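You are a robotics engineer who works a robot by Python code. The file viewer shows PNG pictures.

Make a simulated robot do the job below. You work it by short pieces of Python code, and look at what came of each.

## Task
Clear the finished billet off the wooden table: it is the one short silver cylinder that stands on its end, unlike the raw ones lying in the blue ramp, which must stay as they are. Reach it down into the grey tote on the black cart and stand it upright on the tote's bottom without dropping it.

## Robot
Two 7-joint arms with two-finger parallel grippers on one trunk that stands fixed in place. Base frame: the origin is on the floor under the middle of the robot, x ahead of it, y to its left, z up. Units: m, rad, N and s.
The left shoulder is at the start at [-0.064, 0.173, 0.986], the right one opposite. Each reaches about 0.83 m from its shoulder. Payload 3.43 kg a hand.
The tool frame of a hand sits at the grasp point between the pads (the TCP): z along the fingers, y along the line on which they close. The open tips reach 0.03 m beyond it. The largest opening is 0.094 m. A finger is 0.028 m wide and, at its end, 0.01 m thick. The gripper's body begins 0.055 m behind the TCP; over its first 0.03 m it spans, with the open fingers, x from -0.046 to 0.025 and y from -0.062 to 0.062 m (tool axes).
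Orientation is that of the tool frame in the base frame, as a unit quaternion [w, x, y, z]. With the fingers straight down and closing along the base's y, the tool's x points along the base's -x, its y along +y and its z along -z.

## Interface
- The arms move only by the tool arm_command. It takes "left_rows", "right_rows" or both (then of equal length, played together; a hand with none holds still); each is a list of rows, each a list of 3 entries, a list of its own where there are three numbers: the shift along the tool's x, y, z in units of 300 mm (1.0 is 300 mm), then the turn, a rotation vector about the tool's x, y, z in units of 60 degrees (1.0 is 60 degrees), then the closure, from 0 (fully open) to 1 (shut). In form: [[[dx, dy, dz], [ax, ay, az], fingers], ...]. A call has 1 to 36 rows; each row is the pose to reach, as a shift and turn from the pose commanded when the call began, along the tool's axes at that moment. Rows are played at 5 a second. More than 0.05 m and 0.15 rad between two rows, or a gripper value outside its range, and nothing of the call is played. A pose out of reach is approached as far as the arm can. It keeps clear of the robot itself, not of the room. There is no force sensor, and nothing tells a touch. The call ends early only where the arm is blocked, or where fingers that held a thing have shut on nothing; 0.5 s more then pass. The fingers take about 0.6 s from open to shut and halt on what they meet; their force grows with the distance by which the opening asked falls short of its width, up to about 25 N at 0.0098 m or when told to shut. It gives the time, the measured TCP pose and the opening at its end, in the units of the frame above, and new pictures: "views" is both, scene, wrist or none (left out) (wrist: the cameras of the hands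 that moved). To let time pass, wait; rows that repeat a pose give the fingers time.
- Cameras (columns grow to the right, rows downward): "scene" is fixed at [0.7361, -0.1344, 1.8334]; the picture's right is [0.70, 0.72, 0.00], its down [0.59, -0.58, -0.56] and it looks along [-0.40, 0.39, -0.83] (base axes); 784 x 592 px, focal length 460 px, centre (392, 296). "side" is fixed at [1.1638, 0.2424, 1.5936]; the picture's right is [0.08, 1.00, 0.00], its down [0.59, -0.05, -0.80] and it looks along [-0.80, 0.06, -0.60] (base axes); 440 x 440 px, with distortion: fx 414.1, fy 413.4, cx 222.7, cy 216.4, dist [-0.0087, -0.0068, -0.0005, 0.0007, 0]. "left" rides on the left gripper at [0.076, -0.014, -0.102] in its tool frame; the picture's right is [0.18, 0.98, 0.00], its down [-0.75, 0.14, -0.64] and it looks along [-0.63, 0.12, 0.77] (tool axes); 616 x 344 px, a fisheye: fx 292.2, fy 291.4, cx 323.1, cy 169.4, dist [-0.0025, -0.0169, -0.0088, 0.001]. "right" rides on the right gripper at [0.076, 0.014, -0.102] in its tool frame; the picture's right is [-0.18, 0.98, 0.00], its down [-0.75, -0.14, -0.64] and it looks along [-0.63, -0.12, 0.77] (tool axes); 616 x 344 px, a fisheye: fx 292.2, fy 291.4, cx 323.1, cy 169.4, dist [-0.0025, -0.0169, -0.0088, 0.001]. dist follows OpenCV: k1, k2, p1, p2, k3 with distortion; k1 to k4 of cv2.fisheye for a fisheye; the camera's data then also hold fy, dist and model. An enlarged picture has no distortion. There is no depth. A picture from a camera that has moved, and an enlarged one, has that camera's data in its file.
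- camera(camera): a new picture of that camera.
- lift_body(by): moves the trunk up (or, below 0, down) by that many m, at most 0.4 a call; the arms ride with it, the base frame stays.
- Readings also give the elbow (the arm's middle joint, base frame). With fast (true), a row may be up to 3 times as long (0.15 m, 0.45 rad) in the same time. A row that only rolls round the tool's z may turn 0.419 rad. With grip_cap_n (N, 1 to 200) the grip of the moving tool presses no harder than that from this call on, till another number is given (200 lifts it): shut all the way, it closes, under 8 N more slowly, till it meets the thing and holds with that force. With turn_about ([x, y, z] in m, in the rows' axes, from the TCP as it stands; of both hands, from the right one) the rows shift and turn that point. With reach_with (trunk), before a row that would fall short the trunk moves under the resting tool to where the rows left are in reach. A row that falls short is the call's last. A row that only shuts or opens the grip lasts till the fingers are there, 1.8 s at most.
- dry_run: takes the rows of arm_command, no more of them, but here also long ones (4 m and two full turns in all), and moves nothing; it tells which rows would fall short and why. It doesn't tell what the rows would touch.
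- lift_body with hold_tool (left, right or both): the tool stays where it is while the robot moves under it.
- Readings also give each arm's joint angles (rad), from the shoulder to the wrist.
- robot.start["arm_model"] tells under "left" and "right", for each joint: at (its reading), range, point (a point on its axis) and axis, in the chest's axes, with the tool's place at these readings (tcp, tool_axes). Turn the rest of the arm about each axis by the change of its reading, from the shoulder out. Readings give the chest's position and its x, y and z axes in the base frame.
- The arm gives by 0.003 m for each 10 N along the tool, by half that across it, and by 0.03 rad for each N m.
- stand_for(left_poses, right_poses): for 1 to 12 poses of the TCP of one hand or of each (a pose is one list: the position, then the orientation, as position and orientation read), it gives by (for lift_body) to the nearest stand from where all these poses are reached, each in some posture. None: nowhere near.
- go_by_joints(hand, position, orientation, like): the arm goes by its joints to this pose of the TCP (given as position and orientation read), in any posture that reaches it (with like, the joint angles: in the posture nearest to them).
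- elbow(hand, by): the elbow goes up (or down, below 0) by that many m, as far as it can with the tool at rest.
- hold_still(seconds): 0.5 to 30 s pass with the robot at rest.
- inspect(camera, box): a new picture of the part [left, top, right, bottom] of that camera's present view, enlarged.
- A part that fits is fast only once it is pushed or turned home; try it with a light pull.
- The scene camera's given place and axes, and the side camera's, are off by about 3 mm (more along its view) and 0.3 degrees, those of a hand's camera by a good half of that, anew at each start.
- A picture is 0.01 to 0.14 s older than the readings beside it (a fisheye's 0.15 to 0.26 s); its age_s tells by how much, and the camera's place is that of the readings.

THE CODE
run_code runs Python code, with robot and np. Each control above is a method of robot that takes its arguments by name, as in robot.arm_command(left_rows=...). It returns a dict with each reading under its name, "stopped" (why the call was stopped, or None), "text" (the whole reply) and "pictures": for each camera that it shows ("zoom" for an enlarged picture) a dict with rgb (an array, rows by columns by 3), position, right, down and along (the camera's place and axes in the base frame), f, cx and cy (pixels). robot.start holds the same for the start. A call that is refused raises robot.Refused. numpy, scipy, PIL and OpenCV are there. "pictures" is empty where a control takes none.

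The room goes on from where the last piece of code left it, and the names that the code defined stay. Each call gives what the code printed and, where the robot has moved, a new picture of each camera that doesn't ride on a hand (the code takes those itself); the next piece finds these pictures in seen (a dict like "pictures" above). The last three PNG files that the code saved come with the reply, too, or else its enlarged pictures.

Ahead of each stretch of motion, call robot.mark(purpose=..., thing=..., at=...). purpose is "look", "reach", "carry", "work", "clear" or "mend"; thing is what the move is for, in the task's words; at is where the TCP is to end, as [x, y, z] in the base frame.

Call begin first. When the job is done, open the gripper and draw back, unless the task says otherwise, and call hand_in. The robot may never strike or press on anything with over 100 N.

Request:
begin()

```text
The code runs in /workdir/runs/start0.
t: 0.0
left_position: [-0.0579, 0.4474, 1.2304]
left_orientation: [0.0, 0.0, 1.0, 0.0]
left_finger_gap: 0.094
left_joint angles: [1.119, -0.501, -0.328, 1.368, -0.049, 1.883, -1.489]
left_elbow: [-0.0794, 0.174, 1.3104]
right_position: [0.2933, 0.0462, 1.2161]
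right_orientation: [0.0, 0.001, 1.0, 0.001]
right_finger_gap: 0.0938
right_joint angles: [-1.059, 0.553, -0.328, 0.726, -0.209, 2.009, 0.661]
right_elbow: [0.0854, -0.1067, 1.2637]
trunk travel left (down, up): [-0.264, 0.072]
chest position: [-0.0933, 0.0008, 0.9918]
chest axes: [[0.9879, -0.0002, -0.1553], [0.0002, 1.0, 0.0], [0.1553, 0.0, 0.9879]]
at 0 s; pictures: scene, side
```

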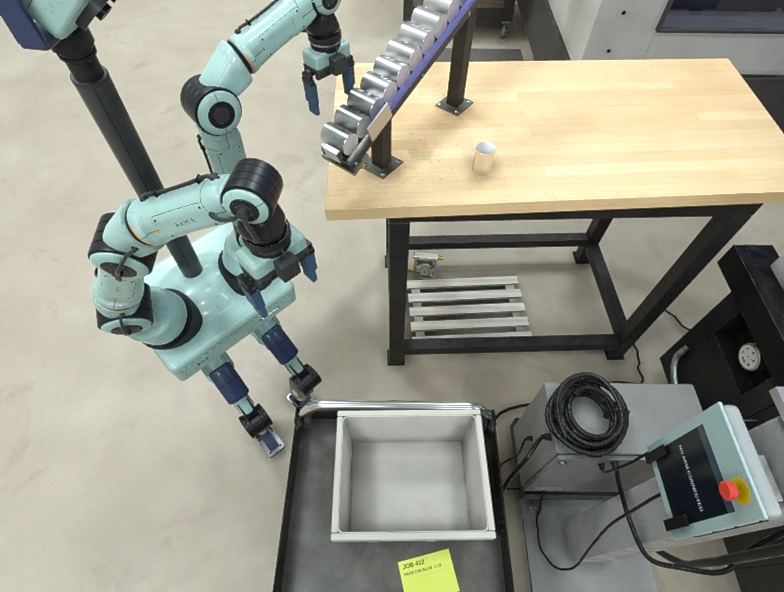

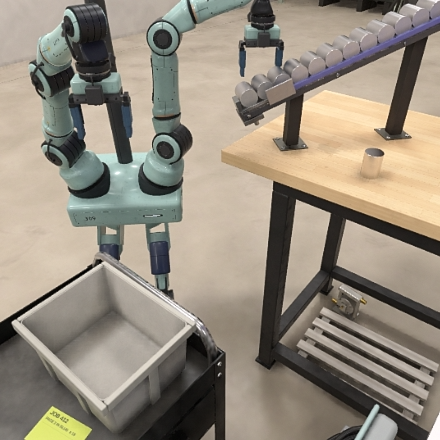

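```python
import pprint
s=robot.start
for k,v in s.items():
    if k not in('pictures',):
        print(k); pprint.pprint(v)
for k,p in s['pictures'].items():
    print(k,{a:b for a,b in p.items() if a!='rgb'})
z1=robot.inspect(camera='scene',box=[440,120,540,195])
z2=robot.inspect(camera='side',box=[335,125,410,200])
for z in (z1,z2):
    p=z['pictures']['zoom']; print({a:b for a,b in p.items() if a!='rgb'},p['rgb'].shape)
```

```text
stopped
None
text
('t: 0.0\n'
 'left_position: [-0.0579, 0.4474, 1.2304]\n'
 'left_orientation: [0.0, 0.0, 1.0, 0.0]\n'
 'left_finger_gap: 0.094\n'
 'left_joint angles: [1.119, -0.501, -0.328, 1.368, -0.049, 1.883, -1.489]\n'
 'left_elbow: [-0.0794, 0.174, 1.3104]\n'
 'right_position: [0.2933, 0.0462, 1.2161]\n'
 'right_orientation: [0.0, 0.001, 1.0, 0.001]\n'
 'right_finger_gap: 0.0938\n'
 'right_joint angles: [-1.059, 0.553, -0.328, 0.726, -0.209, 2.009, 0.661]\n'
 'right_elbow: [0.0854, -0.1067, 1.2637]\n'
 'trunk travel left (down, up): [-0.264, 0.072]\n'
 'chest position: [-0.0933, 0.0008, 0.9918]\n'
 'chest axes: [[0.9879, -0.0002, -0.1553], [0.0002, 1.0, 0.0], [0.1553, 0.0, '
 '0.9879]]')
t
0.0
left_position
[-0.0579, 0.4474, 1.2304]
left_orientation
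[0.0, 0.0, 1.0, 0.0]
left_finger_gap
0.094
left_joint angles
[1.119, -0.501, -0.328, 1.368, -0.049, 1.883, -1.489]
left_elbow
[-0.0794, 0.174, 1.3104]
right_position
[0.2933, 0.0462, 1.2161]
right_orientation
[0.0, 0.001, 1.0, 0.001]
right_finger_gap
0.0938
right_joint angles
[-1.059, 0.553, -0.328, 0.726, -0.209, 2.009, 0.661]
right_elbow
[0.0854, -0.1067, 1.2637]
trunk travel left (down, up)
[-0.264, 0.072]
chest position
[-0.0933, 0.0008, 0.9918]
chest axes
[[0.9879, -0.0002, -0.1553], [0.0002, 1.0, 0.0], [0.1553, 0.0, 0.9879]]
arm_model
{'left': {'at': [1.11823,
                 -0.50161,
                 -0.32777,
                 1.36834,
                 -0.04887,
                 1.88373,
                 -1.48824],
          'axis': [[0.0, 0.3429, 0.9394],
                   [-0.8993, 0.4108, -0.15],
                   [0.2103, 0.1055, -0.972],
                   [-0.9749, 0.0974, -0.2003],
                   [-0.0298, -0.9482, -0.3163],
                   [-0.9845, 0.0825, -0.1547],
                   [-0.1552, 0.0, 0.9879]],
          'point': [[0.03, 0.1192, -0.1485],
                    [0.03, 0.1734, 0.0],
                    [0.0097, 0.1632, 0.094],
                    [-0.0352, 0.1746, 0.3177],
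                    [-0.0402, 0.2541, 0.3808],
                    [-0.0341, 0.446, 0.4448],
                    [-0.0233, 0.446, 0.3756]],
          'range': [[-2.25147, 2.25147],
                    [-1.46608, 2.05949],
                    [-2.56563, 2.56563],
                    [0.03491, 2.56563],
                    [-2.86234, 2.86234],
                    [-2.00713, 2.00713],
                    [-3.00197, 3.00197]],
          'slides': [False, False, False, False, False, False, False],
          'tcp': [-0.0023, 0.446, 0.2423],
          'tool_axes': [[-0.9879, 0.0, -0.1552],
                        [0.0, 1.0, 0.0],
                        [0.1552, 0.0, -0.9879]]},
 'right': {'at': [-1.05907,
                  0.55292,
                  -0.3276,
                  0.72536,
                  -0.20961,
                  2.00818,
                  0.662],
           'axis': [[0.0, 0.3429, -0.9394],
                    [-0.8719, 0.46, 0.1679],
                    [0.2571, 0.1383, 0.9564],
                    [-0.6915, 0.7177, 0.0821],
                    [0.6403, 0.5562, 0.5298],
                    [-0.6067, 0.7892, -0.0953],
                    [0.1555, 0.0002, -0.9879]],
           'point': [[0.03, -0.1192, -0.1485],
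                     [0.03, -0.1734, 0.0],
                     [0.0549, -0.1601, 0.0925],
                     [0.1369, -0.1046, 0.2984],
                     [0.186, -0.0665, 0.3788],
                     [0.3155, 0.046, 0.486],
                     [0.3264, 0.046, 0.4169]],
           'range': [[-2.25147, 2.25147],
                     [-1.46608, 2.05949],
                     [-2.56563, 2.56563],
                     [0.03491, 2.56563],
                     [-2.86234, 2.86234],
                     [-2.00713, 2.00713],
                     [-3.00197, 3.00197]],
           'slides': [False, False, False, False, False, False, False],
           'tcp': [0.3474, 0.0461, 0.2835],
           'tool_axes': [[-0.9879, 0.0007, -0.1555],
                         [0.0006, 1.0, 0.0003],
                         [0.1555, 0.0002, -0.9879]]}}
scene {'position': array([ 0.7361, -0.1344,  1.8334]), 'right': array([0.6965, 0.7175, 0.    ]), 'down': array([ 0.5933, -0.5759, -0.5625]), 'along': array([-0.4036,  0.3918, -0.8268]), 'f': 459.5, 'cx': 392.0, 'cy': 296.0, 'age_s': 0.087}
right {'position': array([0.2193, 0.0609, 1.3191]), 'right': array([1.832e-01, 9.830e-01, 9.000e-04]), 'down': array([ 0.7539, -0.141 ,  0.6417]), 'along': array([ 0.631 , -0.1169, -0.767 ]), 'f': 292.2, 'cx': 323.1, 'cy': 169.4, 'fy': 291.4, 'dist': array([-0.0025, -0.0169, -0.0088,  0.001 ]), 'model': 'fisheye', 'age_s': 0.241}
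left {'position': array([-0.1354,  0.4317,  1.33  ]), 'right': array([-1.847e-01,  9.828e-01,  1.000e-04]), 'down': array([0.7536, 0.1416, 0.6419]), 'along': array([ 0.6308,  0.1186, -0.7668]), 'f': 292.2, 'cx': 323.1, 'cy': 169.4, 'fy': 291.4, 'dist': array([-0.0025, -0.0169, -0.0088,  0.001 ]), 'model': 'fisheye', 'age_s': 0.232}
side {'position': array([1.1638, 0.2424, 1.5936]), 'right': array([0.0781, 0.9969, 0.    ]), 'down': array([ 0.595 , -0.0466, -0.8024]), 'along': array([-0.7999,  0.0627, -0.5968]), 'f': 414.1, 'cx': 222.7, 'cy': 216.4, 'fy': 413.4, 'dist': array([-0.0087, -0.0068, -0.0005,  0.0007,  0.    ]), 'model': 'radial', 'age_s': 0.095}
{'position': array([ 0.7361, -0.1344,  1.8334]), 'right': array([0.6965, 0.7175, 0.    ]), 'down': array([ 0.5933, -0.5759, -0.5625]), 'along': array([-0.4036,  0.3918, -0.8268]), 'f': 3602.2, 'cx': -376.3, 'cy': 1381.8, 'age_s': 0.087} (592, 784, 3)
{'position': array([1.1638, 0.2424, 1.5936]), 'right': array([0.0781, 0.9969, 0.    ]), 'down': array([ 0.595 , -0.0466, -0.8024]), 'along': array([-0.7999,  0.0627, -0.5968]), 'f': 2420.9, 'cx': -656.5, 'cy': 535.6, 'age_s': 0.095} (440, 440, 3)
at 0 s; pictures: 002_zoom.png, 003_zoom.png
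```

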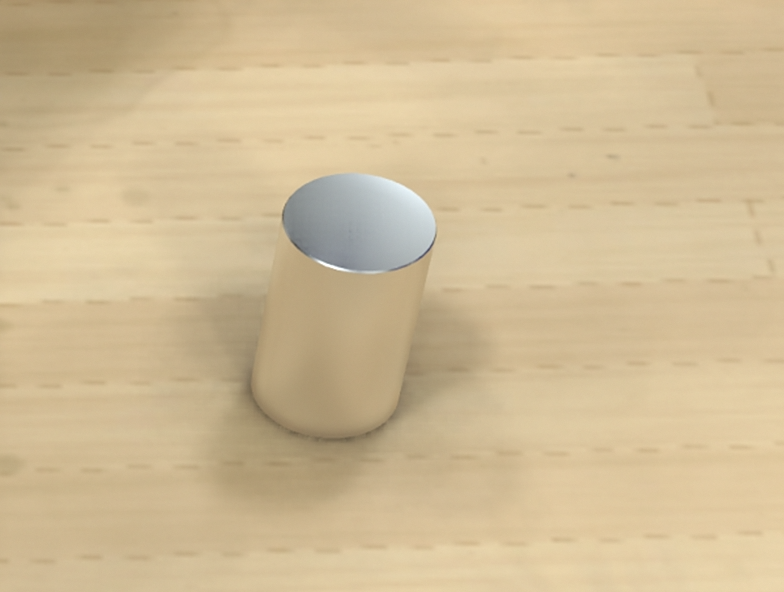

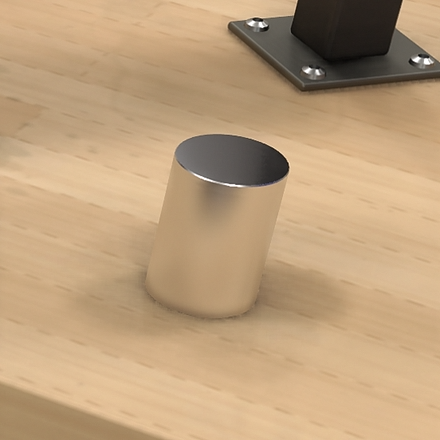

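```python
import cv2
from PIL import Image
def ray(p,u,v):
    f=p['f']; fy=p.get('fy',f)
    if 'dist' in p and p.get('model') is not None:
        K=np.array([[f,0,p['cx']],[0,fy,p['cy']],[0,0,1.]])
        pt=np.array([[[u,v]]],float)
        if p['model']=='fisheye': x,y=cv2.fisheye.undistortPoints(pt,K,np.array(p['dist'],float))[0,0]
        else: x,y=cv2.undistortPoints(pt,K,np.array(p['dist'],float))[0,0]
    else:
        x=(u-p['cx'])/f; y=(v-p['cy'])/fy
    d=np.array(p['along'])+x*np.array(p['right'])+y*np.array(p['down'])
    return np.array(p['position'],float),d/np.linalg.norm(d)
def tri(*rs):
    A=np.zeros((3,3));b=np.zeros(3)
    for o,d in rs:
        M=np.eye(3)-np.outer(d,d);A+=M;b+=M@o
    X=np.linalg.solve(A,b)
    return X,[float(np.linalg.norm(np.cross(X-o,d))) for o,d in rs]
def onz(p,u,v,z):
    o,d=ray(p,u,v); return o+d*(z-o[2])/d[2]
def proj(p,X):
    X=np.atleast_2d(X)-np.array(p['position'])
    c=np.stack([X@p['right'],X@p['down'],X@p['along']],1)
    f=p['f']; fy=p.get('fy',f)
    K=np.array([[f,0,p['cx']],[0,fy,p['cy']],[0,0,1.]])
    if p.get('model')=='fisheye':
        return cv2.fisheye.projectPoints(c[None].astype(float),np.zeros(3),np.zeros(3),K,np.array(p['dist'],float))[0][0]
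    if p.get('model')=='radial':
        return cv2.projectPoints(c,np.zeros(3),np.zeros(3),K,np.array(p['dist'],float))[0][:,0]
    return np.stack([f*c[:,0]/c[:,2]+p['cx'],fy*c[:,1]/c[:,2]+p['cy']],1)
np.set_printoptions(precision=4,suppress=True)
Z1=z1['pictures']['zoom'];Z2=z2['pictures']['zoom']
top,e=tri(ray(Z1,359.5,222),ray(Z2,232,160));print(top,e)
print(np.linalg.norm(onz(Z1,282,218,top[2])-onz(Z1,437,228,top[2])),np.linalg.norm(onz(Z2,175,155,top[2])-onz(Z2,289.5,165,top[2])))
bot,e=tri(ray(Z1,325.5,388),ray(Z2,201,290));print(bot,e)
z3=robot.inspect(camera='scene',box=[270,380,530,580]);Z3=z3['pictures']['zoom']
z4=robot.inspect(camera='side',box=[0,230,230,440]);Z4=z4['pictures']['zoom']
Image.fromarray(s['pictures']['right']['rgb']).save('r.png')
Image.fromarray(Z3['rgb']).save('z3.png');Image.fromarray(Z4['rgb']).resize((880,880),Image.LANCZOS).save('z4.png')
print(Z3['rgb'].shape,Z4['rgb'].shape)
```

```text
[0.196  0.7302 1.0634] [0.0010256712538460958, 0.0010256712538458924]
0.05096718354283889 0.05114905035426814
[0.1956 0.7308 0.9933] [0.0010961321371789077, 0.0010961321371786355]
(592, 784, 3) (440, 440, 3)
at 0 s; pictures: r.png, z3.png, z4.png
```

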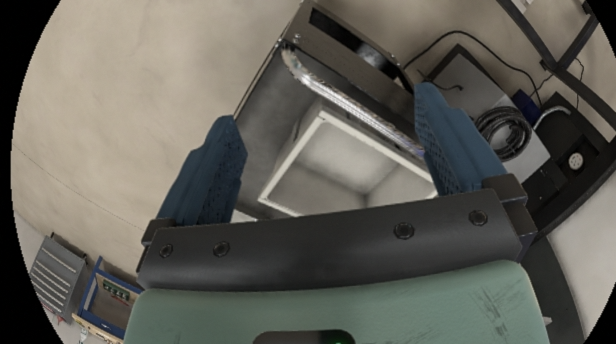

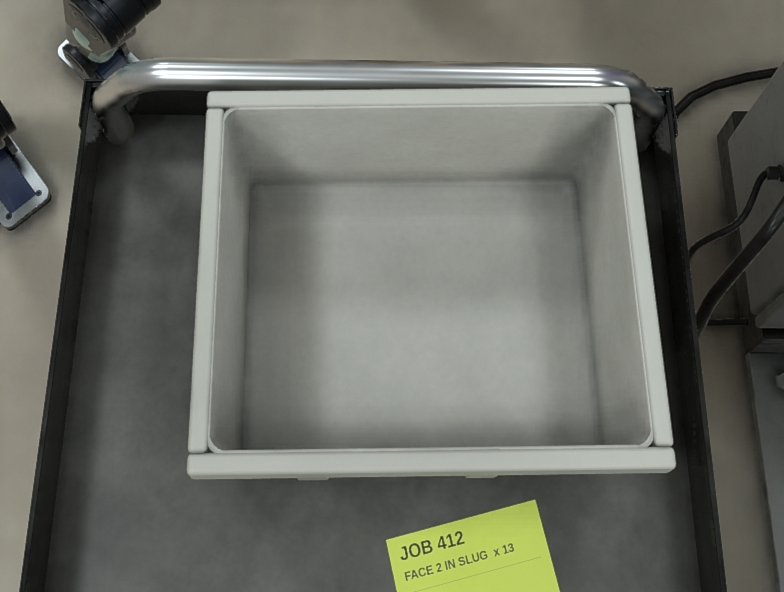

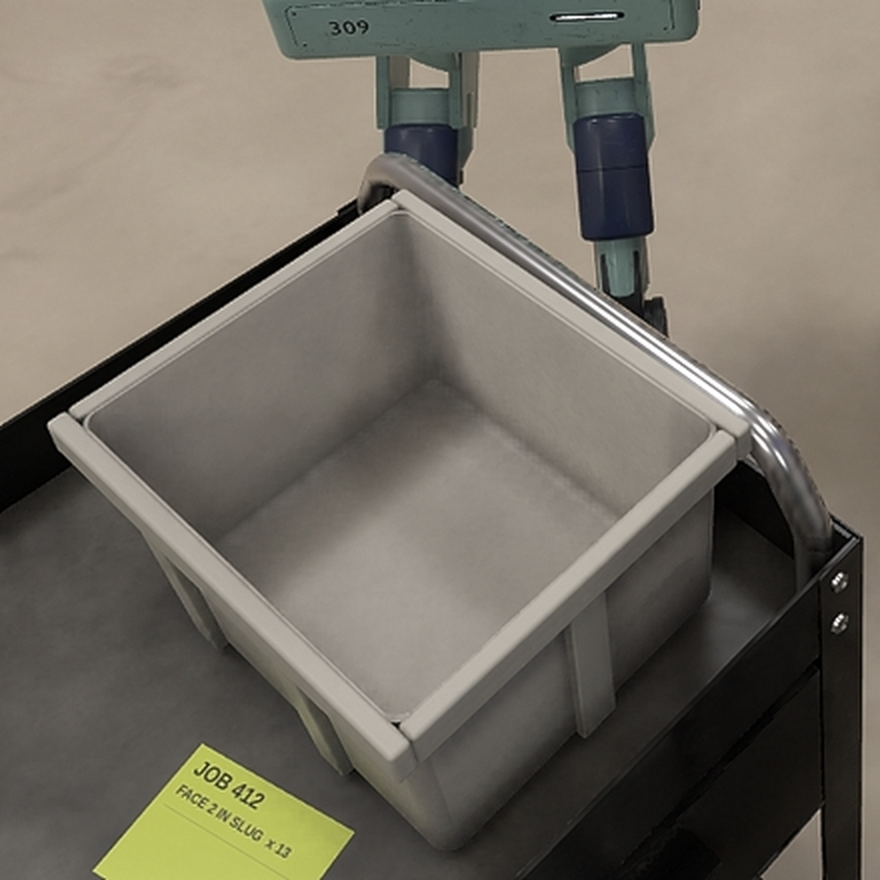

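```python
def T(a,b): return tri(ray(Z3,*a),ray(Z4,(b[0]+.5)/2-.5,(b[1]+.5)/2-.5))
for n,a,b in [('TL',(208,92),(399,191)),('TR',(629,88),(749,422)),('BR',(675,463),(399,757)),('BL',(188,470),(49,420)),
 ('iTL',(224,108),(403,209)),('iTR',(615,104),(718,428)),('iBR',(653,447),(398,724)),('iBL',(208,453),(82,420)),
 ('botTL',(251,182),(437,378)),('note1',(386,540),(203,744)),('note2',(535,500),(354,832)),('cartcorner',(672,88),(862,538))]:
    print(n,*T(a,b))
z5=robot.inspect(camera='scene',box=[290,0,530,230]);Z5=z5['pictures']['zoom']
z6=robot.inspect(camera='side',box=[210,0,440,230]);Z6=z6['pictures']['zoom']
Image.fromarray(s['pictures']['left']['rgb']).save('l.png')
Image.fromarray(Z5['rgb']).save('z5.png');Image.fromarray(Z6['rgb']).resize((880,880),Image.LANCZOS).save('z6.png')
```

```text
TL [0.4199 0.0176 0.923 ] [0.0015770222086906878, 0.0015770222086906858]
TR [0.62   0.2297 0.9248] [0.00027795260125721344, 0.00027795260125716264]
BR [0.7881 0.0712 0.9199] [9.242292353284192e-05, 9.24229235330405e-05]
BL [ 0.5889 -0.1409  0.9246] [0.000488425541638897, 0.0004884255416389985]
iTL [0.434  0.0202 0.9192] [9.074951512590987e-05, 9.074951512588969e-05]
iTR [0.6209 0.2138 0.9233] [0.000525343764773328, 0.0005253437647733492]
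iBR [0.7733 0.0685 0.9207] [0.0003275272563932561, 0.0003275272563932101]
iBL [ 0.5891 -0.1256  0.9222] [0.000714827433785973, 0.0007148274337859286]
botTL [0.4462 0.0206 0.7765] [0.0002374569428776323, 0.00023745694287764384]
note1 [ 0.6898 -0.0728  0.7722] [0.0003420046515569026, 0.0003420046515568588]
note2 [0.7442 0.0172 0.7726] [0.00046866777440570935, 0.0004686677744057644]
cartcorner [0.6313 0.2896 0.8328] [0.00013178450230402194, 0.0001317845023039035]
at 0 s; pictures: l.png, z5.png, z6.png
```

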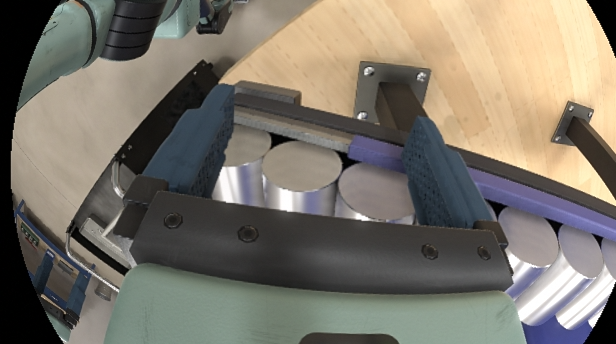

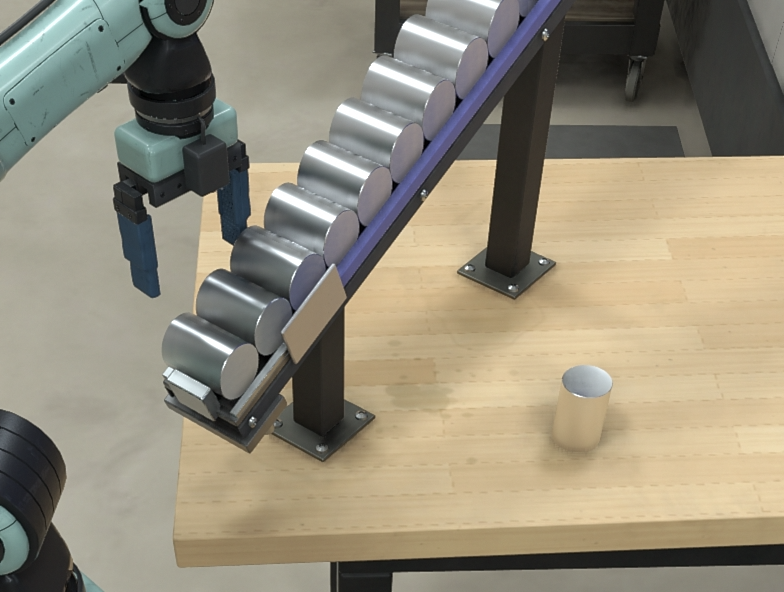

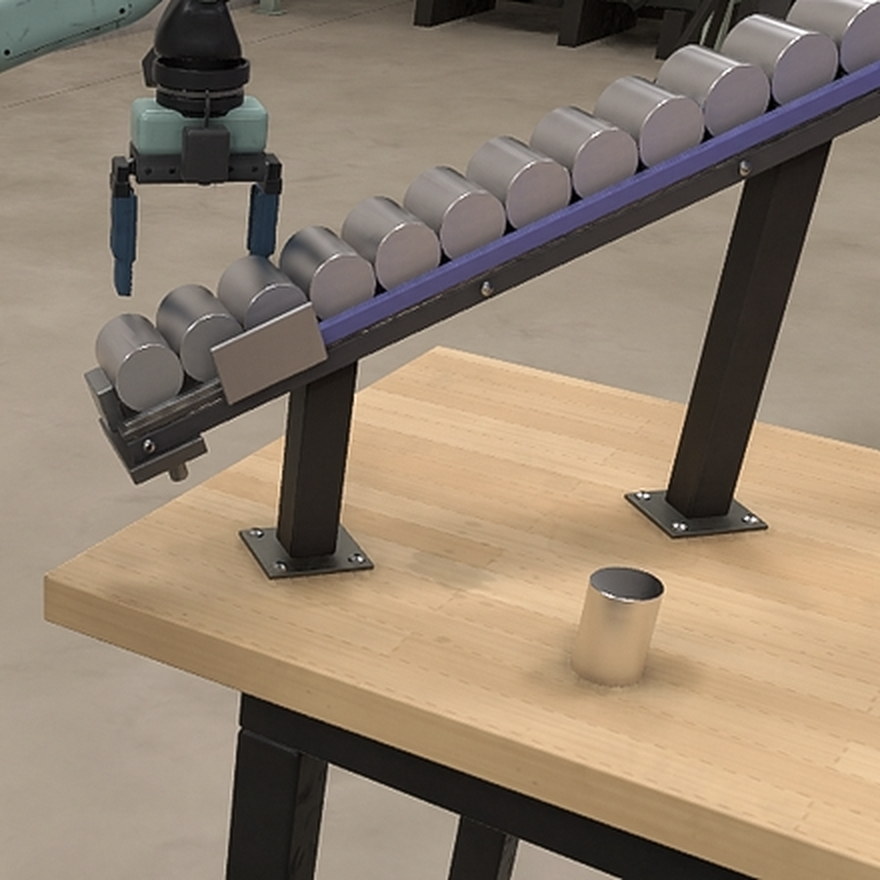

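```python
def T2(a,b): return tri(ray(Z5,*a),ray(Z6,(b[0]+.5)/2-.5,(b[1]+.5)/2-.5))
for n,a,b in [('tablecorner',(175,540),(45,575)),('tablecorner2',(205,163),(438,347)),('screw1',(253,422),(150,446)),('screw2',(424,194),(487,289)),('screw3',(546,34),(746,168)),
 ('plate_tr',(334,265),(311,303)),('plate_bl',(297,363),(228,404)),('bil1face',(239,371),(150,378)),('bil5face',(374,196),(407,256)),('bil8face',(471,68),(605,160)),
 ('foot1',(324,459),(270,576)),('foot2',(514,296),(672,534))]:
    print(n,*T2(a,b))
from scipy.spatial.transform import Rotation as R
def quat(Rm):
    q=R.from_matrix(Rm).as_quat(); return [q[3],q[0],q[1],q[2]]
def mat(q): return R.from_quat([q[1],q[2],q[3],q[0]]).as_matrix()
R0=np.diag([-1.,1,-1])
def Ryaw(deg): return R.from_euler('z',deg,degrees=True).as_matrix()@R0
for y1 in (-45,0,45,90):
  for y2 in (-90,-45,0,45):
    r=robot.stand_for(left_poses=[[0.196,0.7305,1.04]+quat(Ryaw(y1)),[0.604,0.044,0.823]+quat(Ryaw(y2))])
    print(y1,y2,r['text'])
```

```text
tablecorner [0.0202 0.3272 0.9956] [0.0012042105390334646, 0.0012042105390334505]
tablecorner2 [-0.4886  0.7965  0.9902] [0.00022255053861480474, 0.00022255053861440288]
screw1 [0.0625 0.4029 1.1217] [0.0009481000811456416, 0.0009481000811457042]
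screw2 [0.0298 0.6528 1.2217] [0.0003727297813933661, 0.0003727297813931419]
screw3 [0.0073 0.8381 1.2962] [0.001190206614779569, 0.0011902066147797547]
plate_tr [0.051  0.5169 1.2212] [0.001106625472746486, 0.001106625472746877]
plate_bl [0.0598 0.4607 1.1521] [2.19101173669907e-05, 2.1910117366842592e-05]
bil1face [0.0482 0.4032 1.1686] [0.0006657480776703052, 0.000665748077670477]
bil5face [0.0271 0.5899 1.2452] [0.0014077640515305562, 0.001407764051530188]
bil8face [0.01   0.7299 1.3034] [0.0024041951996065366, 0.0024041951996066698]
foot1 [0.0419 0.5083 0.9995] [7.417152696101578e-05, 7.417152696104665e-05]
foot2 [-0.007   0.8612  0.9986] [0.0008780508117780036, 0.0008780508117782382]
-45 -90 by: None
-45 -45 by: None
-45 0 by: None
-45 45 by: None
0 -90 by: None
0 -45 by: None
0 0 by: None
0 45 by: None
45 -90 by: None
45 -45 by: None
45 0 by: None
45 45 by: None
90 -90 by: None
90 -45 by: None
90 0 by: None
90 45 by: None
at 0 s; pictures: scene, side
```

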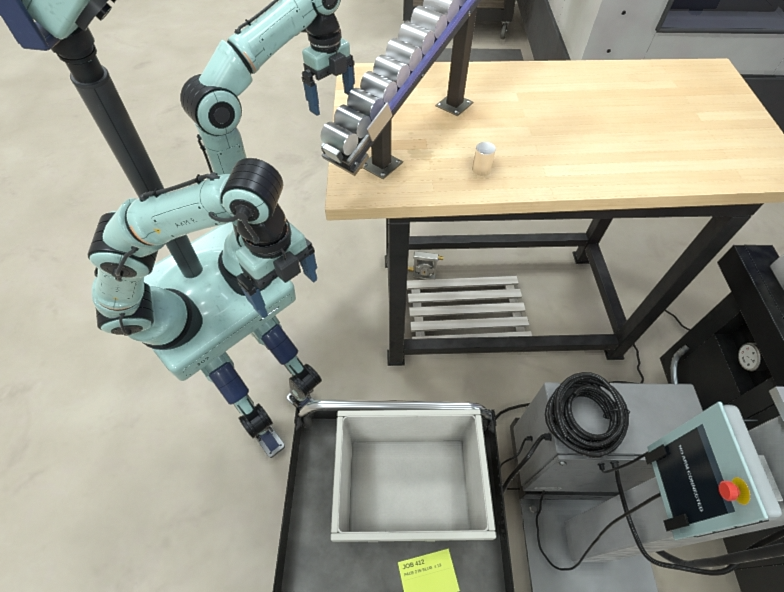

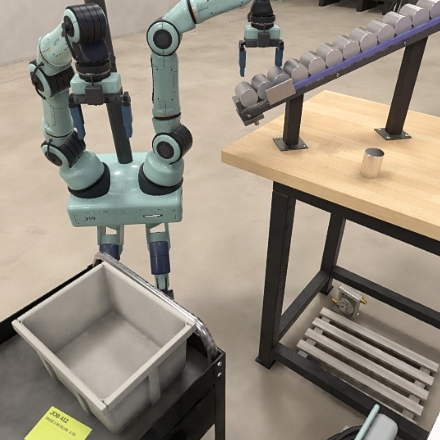

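```python
def Rtool(az,tilt,roll=0):
    # fingers lean outward toward azimuth az by tilt; closing line horizontal
    return R.from_euler('z',az,degrees=True).as_matrix()@R.from_euler('y',-tilt,degrees=True).as_matrix()@R0@R.from_euler('z',roll,degrees=True).as_matrix()
print(Rtool(0,30))
for t in (0,10,20,30,40):
    a=robot.stand_for(left_poses=[[0.196,0.7305,1.04]+quat(Rtool(75,t))])['text']
    b=robot.stand_for(left_poses=[[0.604,0.044,0.823]+quat(Rtool(-10,t))])['text']
    c=robot.stand_for(left_poses=[[0.604,0.044,1.02]+quat(Rtool(-10,t))])['text']
    d=robot.stand_for(left_poses=[[0.196,0.7305,1.04]+quat(Rtool(75,t)),[0.604,0.044,0.823]+quat(Rtool(-10,t)),[0.604,0.044,1.02]+quat(Rtool(-10,t))])['text']
    print(t,a,'|',b,'|',c,'|',d)
def row(p0,Rm0,p,Rm,g):
    return [list(map(float,Rm0.T@(np.array(p)-p0)/0.3)),list(map(float,R.from_matrix(Rm0.T@Rm).as_rotvec()/np.radians(60))),float(g)]
pL=np.array(s['left_position']);RL=mat(s['left_orientation'])
r=robot.dry_run(left_rows=[row(pL,RL,[0.2,0.45,1.28],Rtool(40,20),0),row(pL,RL,[0.196,0.7305,1.04],Rtool(85,35),0)])
pprint.pprint(r)
```

```text
[[-0.866  0.     0.5  ]
 [ 0.     1.     0.   ]
 [-0.5    0.    -0.866]]
0 by: None | by: None | by: None | by: None
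10 by: None | by: None | by: None | by: None
20 by: None | by: None | by: None | by: None
30 by: 0.0 | by: 0.0 | by: None | by: None
40 by: 0.0 | by: 0.0 | by: None | by: None
{'every row is in reach': '',
 'pictures': {},
 'stopped': None,
 'text': 'every row is in reach'}
at 0 s; pictures: scene, side
```

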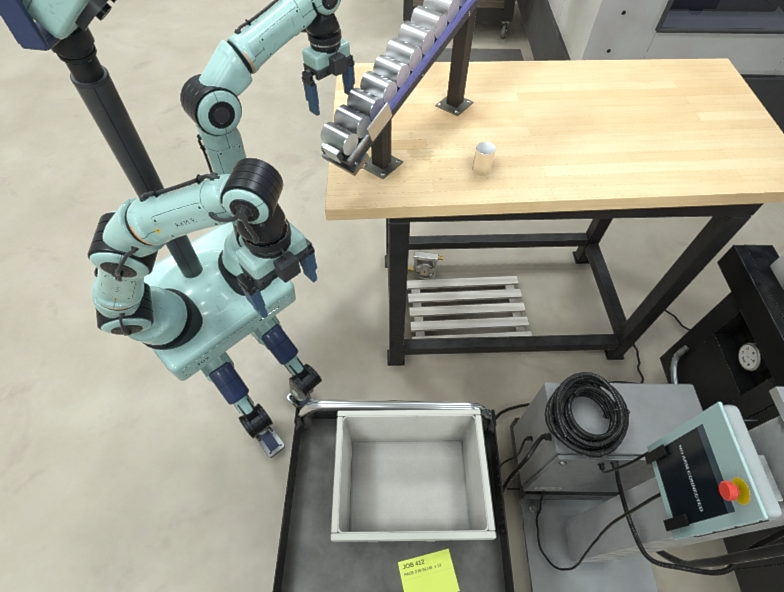

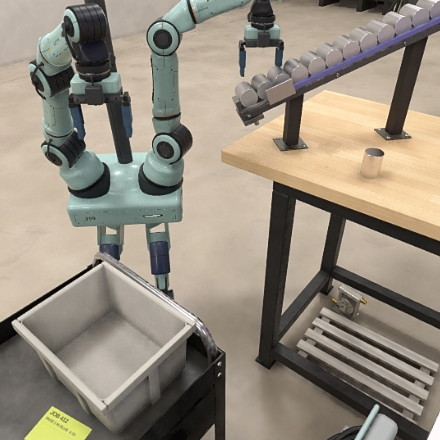

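```python
from scipy.optimize import least_squares
AM=s['arm_model']
def chest(rd): return np.array(rd['chest position']),np.array(rd['chest axes']).T
C0=chest(s)
def rotm(a,t):
    K=np.array([[0,-a[2],a[1]],[a[2],0,-a[0]],[-a[1],a[0],0]]);return np.eye(3)+np.sin(t)*K+(1-np.cos(t))*K@K
def fk(q,h='left',C=C0):
    m=AM[h];Rm=np.eye(3);t=np.zeros(3);pts=[];axs=[]
    for i in range(7):
        a=np.array(m['axis'][i]);a/=np.linalg.norm(a);p=np.array(m['point'][i])
        pts.append(Rm@p+t);axs.append(Rm@a)
        Ri=rotm(a,q[i]-m['at'][i]);t=t+Rm@(p-Ri@p);Rm=Rm@Ri
    pts.append(Rm@np.array(m['tcp'])+t)
    Rt=Rm@np.array(m['tool_axes']).T
    return np.array(pts)@C[1].T+C[0],C[1]@Rt,np.array(axs)@C[1].T
for h in('left','right'):
    P,Rt,A=fk(s[h+'_joint angles'],h);print(P,Rt,np.linalg.norm(np.diff(P,axis=0),axis=1))
P,Rt,A=fk(np.zeros(7));print((P-C0[0])@C0[1],A@C0[1])
zz=robot.inspect(camera='side',box=[20,0,300,280])
zz2=robot.inspect(camera='scene',box=[60,0,460,350])
```

```text
[[-0.0867  0.12    0.8404]
 [-0.0636  0.1742  0.9871]
 [-0.069   0.164   1.0832]
 [-0.0785  0.1755  1.3111]
 [-0.0737  0.2551  1.3742]
 [-0.0579  0.447   1.4365]
 [-0.058   0.447   1.3664]
 [-0.058   0.4471  1.2315]] [[-1.     -0.     -0.0006]
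 [-0.      1.      0.0006]
 [ 0.0006  0.0006 -1.    ]] [0.1581 0.0967 0.2285 0.1016 0.2024 0.07   0.1349]
[[-0.0867 -0.1184  0.8404]
 [-0.0637 -0.1726  0.9871]
 [-0.0247 -0.1593  1.0747]
 [ 0.0883 -0.1038  1.2653]
 [ 0.1493 -0.0657  1.3371]
 [ 0.294   0.0468  1.4227]
 [ 0.2939  0.0467  1.3528]
 [ 0.2938  0.0467  1.2177]] [[-1.0001 -0.0001 -0.0013]
 [-0.0001  1.     -0.0006]
 [ 0.0013 -0.0005 -1.0001]] [0.1581 0.0967 0.2285 0.1016 0.2023 0.07   0.135 ]
[[ 0.03    0.1192 -0.1485]
 [ 0.03    0.1734  0.    ]
 [ 0.03    0.2065  0.0909]
 [ 0.0656  0.284   0.3028]
 [ 0.03    0.3166  0.3923]
 [ 0.03    0.3859  0.5824]
 [ 0.0301  0.41    0.6482]
 [ 0.03    0.4563  0.775 ]] [[-0.      0.3429  0.9394]
 [ 0.0001  0.9393 -0.3429]
 [-0.0001 -0.3429 -0.9394]
 [ 0.0001  0.9394 -0.3429]
 [-0.     -0.3428 -0.9395]
 [ 0.      0.9394 -0.3429]
 [ 0.     -0.3429 -0.9394]]
at 0 s; pictures: 047_zoom.png, 048_zoom.png
```

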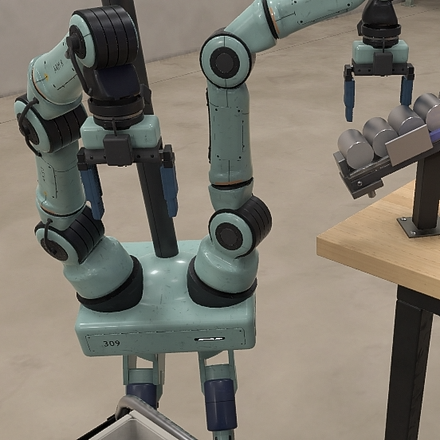

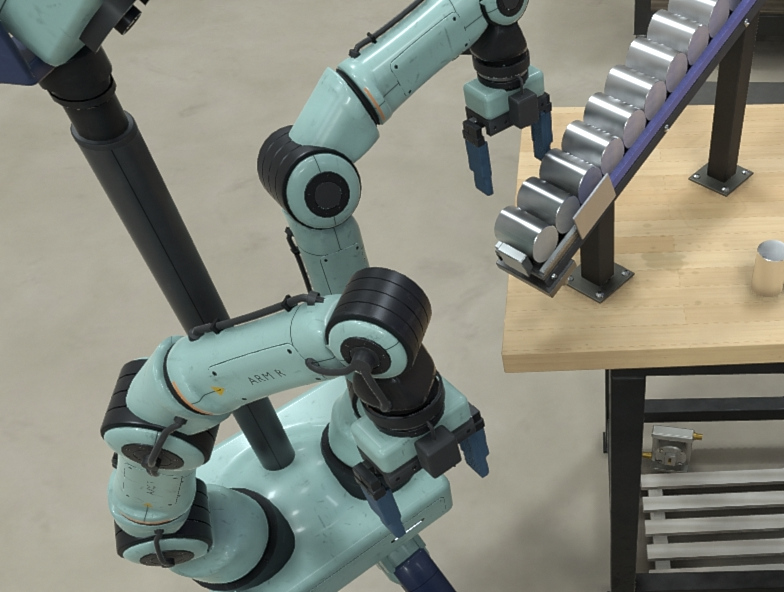

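```python
Z7=robot.inspect(camera='scene',box=[290,30,410,190])['pictures']['zoom']
Z8=robot.inspect(camera='side',box=[220,60,300,140])['pictures']['zoom']
Z9=robot.inspect(camera='scene',box=[190,150,340,330])['pictures']['zoom']
print(proj(Z7,s['pictures']['left']['position']),proj(Z9,s['pictures']['right']['position']))
Image.fromarray(Z7['rgb']).save('z7.png');Image.fromarray(Z8['rgb']).resize((880,880),Image.LANCZOS).save('z8.png');Image.fromarray(Z9['rgb']).save('z9.png')
```

```text
[[202.4641  22.4828]] [[342.0598 204.0772]]
at 0 s; pictures: z7.png, z8.png, z9.png
```

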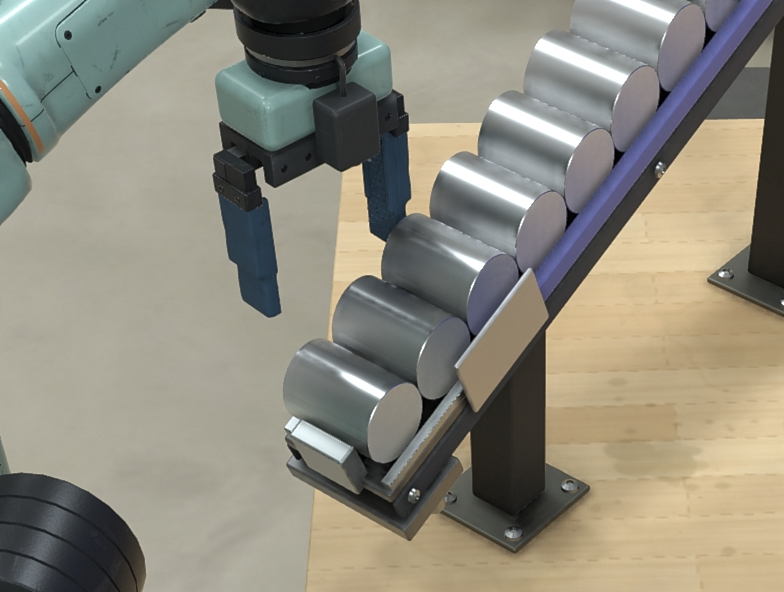

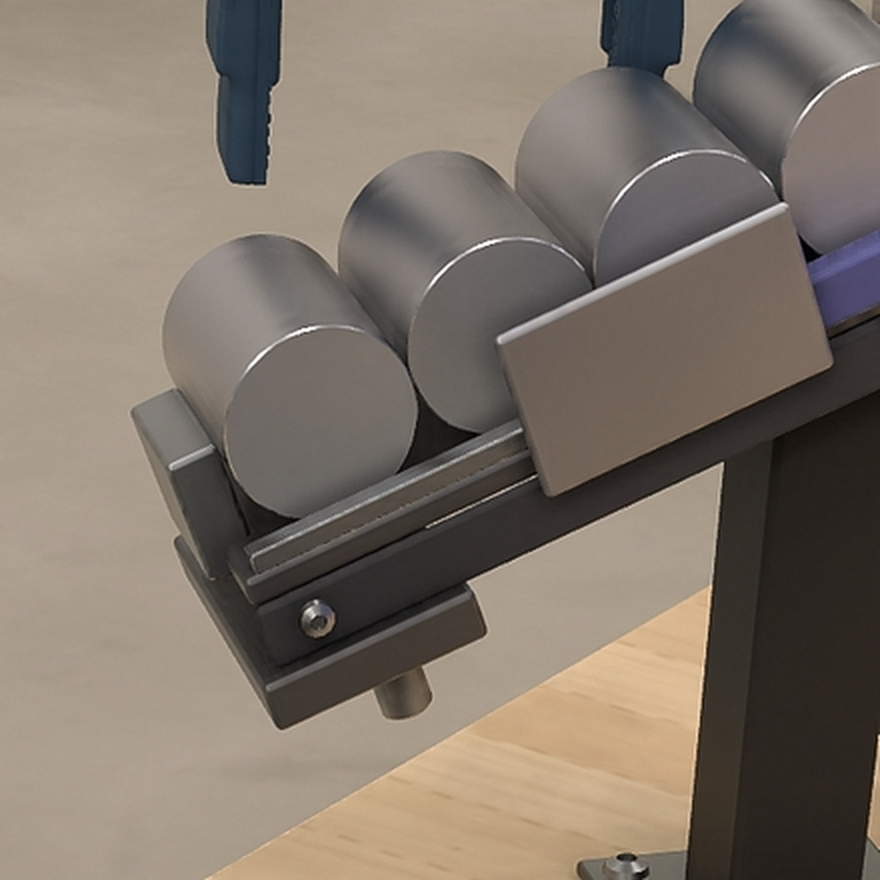

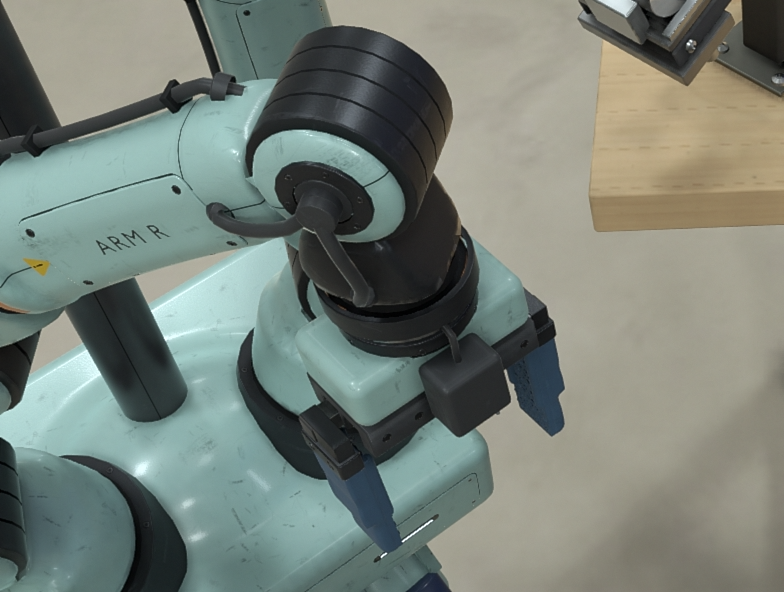

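```python
def T3(a,b): return tri(ray(Z7,*a),ray(Z8,(b[0]+.5)/2-.5,(b[1]+.5)/2-.5))
for n,a,b in [('plate corner near',(409,540),(279,729)),('plate corner far',(287,461),(175,539)),('stop top far',(285,428),(132,410)),('stop top near',(343,462),(170,468))]:
    print(n,*T3(a,b))
# obstacle boxes: centre, axes(cols), half
ru=np.array([0.0073-0.0625,0.8381-0.4029,1.2962-1.1217]);ru/=np.linalg.norm(ru)
rv=np.cross(ru,[0,0,1]);rv/=np.linalg.norm(rv);rw=np.cross(rv,ru)
RA=np.stack([ru,rv,rw],1);o=np.array([0.0625,0.4029,1.1217])
for n,a,b in [('plate corner near',(409,540),(279,729)),('plate corner far',(287,461),(175,539)),('stop top far',(285,428),(132,410))]:
    print(n,(T3(a,b)[0]-o)@RA)
print((np.array([0.0482,0.4032,1.1686])-o)@RA)
def box(o,A,lo,hi):
    lo=np.array(lo);hi=np.array(hi);return (o+A@((lo+hi)/2),A,(hi-lo)/2)
OB={}
OB['ramp']=box(o,RA,[-0.022,-0.103,-0.03],[0.75,0.005,0.069])
OB['post1']=box(np.array([0.008,0.535,0.993]),np.eye(3),[-.025,-.025,0],[.025,.025,.18])
OB['post2']=box(np.array([-0.04,0.89,0.993]),np.eye(3),[-.025,-.025,0],[.025,.025,.32])
tv=np.array([-0.4886-0.0202,0.7965-0.3272,0]);tv/=np.linalg.norm(tv);tu=np.cross(tv,[0,0,1])
OB['table']=box(np.array([0.0202,0.3272,0.994]),np.stack([tu,tv,[0,0,1]],1),[0,0,-0.09],[1.3,0.7,0])
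TC=np.array([0.6043,0.0443,0]);a=np.radians(46.5);TU=np.array([np.cos(a),np.sin(a),0]);TV=np.cross([0,0,1],TU);TA=np.stack([TU,TV,[0,0,1]],1)
OB['w1']=box(TC,TA,[-.147,.102,.772],[.147,.117,.925]);OB['w2']=box(TC,TA,[-.147,-.117,.772],[.147,-.102,.925])
OB['w3']=box(TC,TA,[.131,-.117,.772],[.147,.117,.925]);OB['w4']=box(TC,TA,[-.147,-.117,.772],[-.131,.117,.925])
print('cart corner',(np.array([0.6313,0.2896,0.8328])-TC)@TA)
# handle: intersect two view planes
def plane(p,a,b):
    o,d1=ray(p,*a);_,d2=ray(p,*b);n=np.cross(d1,d2);return o,n/np.linalg.norm(n)
o1,n1=plane(Z3,(180,72),(580,74));o2,d2=ray(Z4,660/2,350/2);H=o2+d2*((o1-o2)@n1)/(d2@n1);print('handle',H,(H-TC)@TA)
```

```text
plate corner near [0.0653 0.3932 1.0926] [0.0003345073064662859, 0.0003345073064660387]
plate corner far [-0.0356  0.3767  1.1049] [0.0004833109481107258, 0.0004833109481107682]
stop top far [-0.0106  0.3621  1.1519] [0.0010690032898590704, 0.001069003289858918]
stop top near [0.0415 0.3661 1.155 ] [7.233213188253362e-05, 7.233213188258376e-05]
plate corner near [-0.02    0.0016 -0.0233]
plate corner far [-0.0189 -0.1006 -0.0106]
stop top far [-0.0179 -0.0776  0.0396]
[ 0.0193 -0.0141  0.0428]
cart corner [0.1965 0.1493 0.8328]
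handle [0.5448 0.1799 0.9007] [0.0574 0.1365 0.9007]
at 0 s; pictures: none, as the robot has not moved
```

```python
OB['handle']=box(TC,TA,[-.23,.123,.772],[.19,.15,.915])
def sdf(b,X):
    c,A,h=b;d=np.abs((X-c)@A)-h
    return np.linalg.norm(np.maximum(d,0),axis=1)+np.minimum(d.max(1),0)
def seg(a,b,n): return a+np.linspace(0,1,n)[:,None]*(b-a)
def boxpts(lo,hi,n=(3,5,3)):
    return np.array(np.meshgrid(*[np.linspace(lo[i],hi[i],n[i]) for i in range(3)])).reshape(3,-1).T
GB=np.vstack([boxpts([-.025,-.064,-.085],[.025,.064,-.055]),boxpts([-.055,-.02,-.11],[-.02,.02,-.06]),boxpts([-.032,-.055,-.125],[.032,.055,-.085])])
def spheres(q,h='left',gap=0.094,C=None):
    P,Rt,A=fk(q,h,C or C0);out={}
    u3=P[1]-A[2]*0.24
    out['upper']=(np.vstack([seg(P[1],u3,10),seg(u3,P[3],4)]),0.047)
    out['elbow']=(seg(P[3]-A[3]*.025,P[3]+A[3]*.025,3),0.054)
    out['fore']=(np.vstack([seg(P[3],P[4],4),seg(P[4],P[5],9)]),0.045)
    out['wrist']=(np.vstack([seg(P[5]-A[5]*.022,P[5]+A[5]*.022,3)]),0.05)
    out['neck']=(seg(P[5],P[6],4),0.042)
    out['body']=(P[7]+GB@Rt.T,0.002)
    out['cam']=(P[7]+np.array([[0.076,-0.014 if h=='left' else 0.014,-0.102],[0.085,-0.014 if h=='left' else 0.014,-0.113]])@Rt.T,0.02)
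    F=np.vstack([boxpts([-.014,gap/2,-.055],[.014,gap/2+.014,.03],(2,2,5)),boxpts([-.014,-gap/2-.014,-.055],[.014,-gap/2,.03],(2,2,5))])
    out['fing']=(P[7]+F@Rt.T,0.0)
    return out
def clear(q,h='left',skip=(),gap=0.094,C=None,n=2):
    res=[]
    for k,(X,r) in spheres(q,h,gap,C).items():
        for ko,b in OB.items():
            if (k,ko) in skip: continue
            res.append((round(float(sdf(b,X).min()-r),3),k,ko))
    return sorted(res)[:n]
def armclear(ql,qr,C=None):
    a=spheres(ql,'left',C=C);b=spheres(qr,'right',C=C);res=[]
    for k,(X,r) in a.items():
        for k2,(Y,r2) in b.items():
            res.append((round(float(np.linalg.norm(X[:,None]-Y[None],axis=2).min()-r-r2),3),k,k2))
    return min(res)
def swivel(P):
    n=P[5]-P[1];n=n/np.linalg.norm(n);up=np.array([0,0,1.])-n*n[2];up/=np.linalg.norm(up);rt=np.cross(n,up)
    e=P[3]-P[1];return np.degrees(np.arctan2(e@rt,e@up))
def ik(p,Rm,sw,q0,h='left',C=None):
    lo,hi=np.array(AM[h]['range']).T
    def f(q):
        P,Rt,A=fk(q,h,C or C0)
        return np.r_[P[7]-p,0.3*R.from_matrix(Rt@Rm.T).as_rotvec(),0.001*((swivel(P)-sw+180)%360-180)]
    r=least_squares(f,np.clip(q0,lo+1e-3,hi-1e-3),bounds=(lo,hi));return r.x,np.linalg.norm(r.fun)
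qL0=np.array(s['left_joint angles']);qR0=np.array(s['right_joint angles'])
print(swivel(fk(qL0)[0]),clear(qL0))
G=np.array([0.196,0.7305,1.042])
for t in (30,35,40):
  for az in (80,100,120):
    for sw in (45,70,90):
        q,e=ik(G,Rtool(az,t),sw,np.array([-0.5,0.9,-1,0.9,0,1.3,0]))
        P=fk(q)[0]
        print(t,az,sw,np.round(q,2),round(e,4),round(np.linalg.norm(P[5]-P[1]),3),clear(q,skip=[('fing','table'),('body','table')]))
```

```text
-5.103615971628659 [(-0.011, 'fing', 'ramp'), (0.037, 'body', 'ramp')]
30 80 45 [ 0.22  0.54 -1.49  1.1   0.75  1.04 -0.09] 0.0 0.566 [(-0.002, 'elbow', 'ramp'), (0.013, 'upper', 'ramp')]
30 80 70 [ 0.25  0.76 -1.84  1.1   1.18  1.24 -0.24] 0.0 0.566 [(0.028, 'elbow', 'ramp'), (0.046, 'upper', 'ramp')]
30 80 90 [ 0.34  0.92 -2.08  1.1   1.48  1.42 -0.29] 0.0 0.566 [(0.054, 'elbow', 'ramp'), (0.056, 'upper', 'table')]
30 100 45 [ 0.27  0.57 -1.4   0.97  0.5   1.12  0.41] 0.0 0.582 [(-0.007, 'elbow', 'ramp'), (0.012, 'upper', 'ramp')]
30 100 70 [ 0.28  0.77 -1.79  0.97  0.95  1.26  0.25] 0.0 0.582 [(0.027, 'elbow', 'ramp'), (0.045, 'upper', 'ramp')]
30 100 90 [ 0.35  0.92 -2.05  0.97  1.27  1.41  0.17] 0.0 0.582 [(0.051, 'elbow', 'ramp'), (0.055, 'upper', 'table')]
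30 120 45 [ 0.47  0.64 -1.21  0.69  0.32  1.36  0.87] 0.0 0.608 [(-0.014, 'elbow', 'ramp'), (0.001, 'upper', 'ramp')]
30 120 70 [ 0.44  0.78 -1.65  0.69  0.76  1.43  0.74] 0.0 0.608 [(0.011, 'elbow', 'ramp'), (0.024, 'upper', 'ramp')]
30 120 90 [ 0.47  0.88 -1.96  0.69  1.09  1.53  0.67] 0.0 0.608 [(0.027, 'elbow', 'ramp'), (0.034, 'upper', 'ramp')]
35 80 45 [ 0.1   0.54 -1.58  1.22  0.79  0.91 -0.14] 0.0 0.549 [(0.014, 'elbow', 'ramp'), (0.029, 'upper', 'ramp')]
35 80 70 [ 0.17  0.78 -1.9   1.22  1.23  1.12 -0.31] 0.0 0.549 [(0.045, 'elbow', 'ramp'), (0.062, 'wrist', 'ramp')]
35 80 90 [ 0.27  0.96 -2.12  1.22  1.52  1.33 -0.35] 0.0 0.549 [(0.062, 'wrist', 'ramp'), (0.063, 'upper', 'table')]
35 100 45 [ 0.16  0.58 -1.48  1.09  0.47  0.99  0.43] 0.0 0.568 [(0.009, 'elbow', 'ramp'), (0.028, 'upper', 'ramp')]
35 100 70 [ 0.19  0.79 -1.84  1.09  0.94  1.14  0.22] 0.0 0.568 [(0.045, 'elbow', 'ramp'), (0.063, 'upper', 'ramp')]
35 100 90 [ 0.28  0.95 -2.09  1.09  1.27  1.3   0.13] 0.0 0.568 [(0.063, 'upper', 'table'), (0.068, 'cam', 'table')]
35 120 45 [ 0.35  0.63 -1.29  0.81  0.25  1.24  0.9 ] 0.0 0.598 [(-0.005, 'elbow', 'ramp'), (0.015, 'upper', 'ramp')]
35 120 70 [ 0.33  0.8  -1.71  0.81  0.7   1.32  0.74] 0.0 0.598 [(0.028, 'elbow', 'ramp'), (0.043, 'upper', 'ramp')]
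35 120 90 [ 0.38  0.92 -2.    0.81  1.03  1.43  0.64] 0.0 0.598 [(0.048, 'elbow', 'ramp'), (0.052, 'upper', 'table')]
40 80 45 [ 0.01  0.55 -1.65  1.33  0.84  0.77 -0.2 ] 0.0 0.532 [(0.029, 'elbow', 'ramp'), (0.04, 'fore', 'ramp')]
40 80 70 [ 0.1   0.81 -1.94  1.33  1.29  1.02 -0.37] 0.0 0.532 [(0.057, 'cam', 'table'), (0.058, 'wrist', 'ramp')]
40 80 90 [ 0.22  0.99 -2.14  1.33  1.57  1.24 -0.41] 0.0 0.532 [(0.057, 'cam', 'table'), (0.058, 'wrist', 'ramp')]
40 100 45 [ 0.06  0.59 -1.55  1.19  0.43  0.85  0.45] 0.0 0.554 [(0.024, 'elbow', 'ramp'), (0.042, 'upper', 'ramp')]
40 100 70 [ 0.11  0.82 -1.88  1.19  0.93  1.01  0.21] 0.0 0.554 [(0.057, 'cam', 'table'), (0.061, 'elbow', 'ramp')]
40 100 90 [ 0.21  0.99 -2.11  1.19  1.26  1.19  0.1 ] 0.0 0.554 [(0.057, 'cam', 'table'), (0.07, 'upper', 'table')]
40 120 45 [ 0.26  0.64 -1.35  0.91  0.17  1.14  0.95] 0.0 0.589 [(0.006, 'elbow', 'ramp'), (0.028, 'upper', 'ramp')]
40 120 70 [ 0.25  0.82 -1.75  0.91  0.64  1.22  0.75] 0.0 0.589 [(0.043, 'elbow', 'ramp'), (0.057, 'cam', 'table')]
40 120 90 [ 0.31  0.96 -2.03  0.91  0.98  1.33  0.64] 0.0 0.589 [(0.057, 'cam', 'table'), (0.059, 'upper', 'table')]
at 0 s; pictures: none, as the robot has not moved
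```

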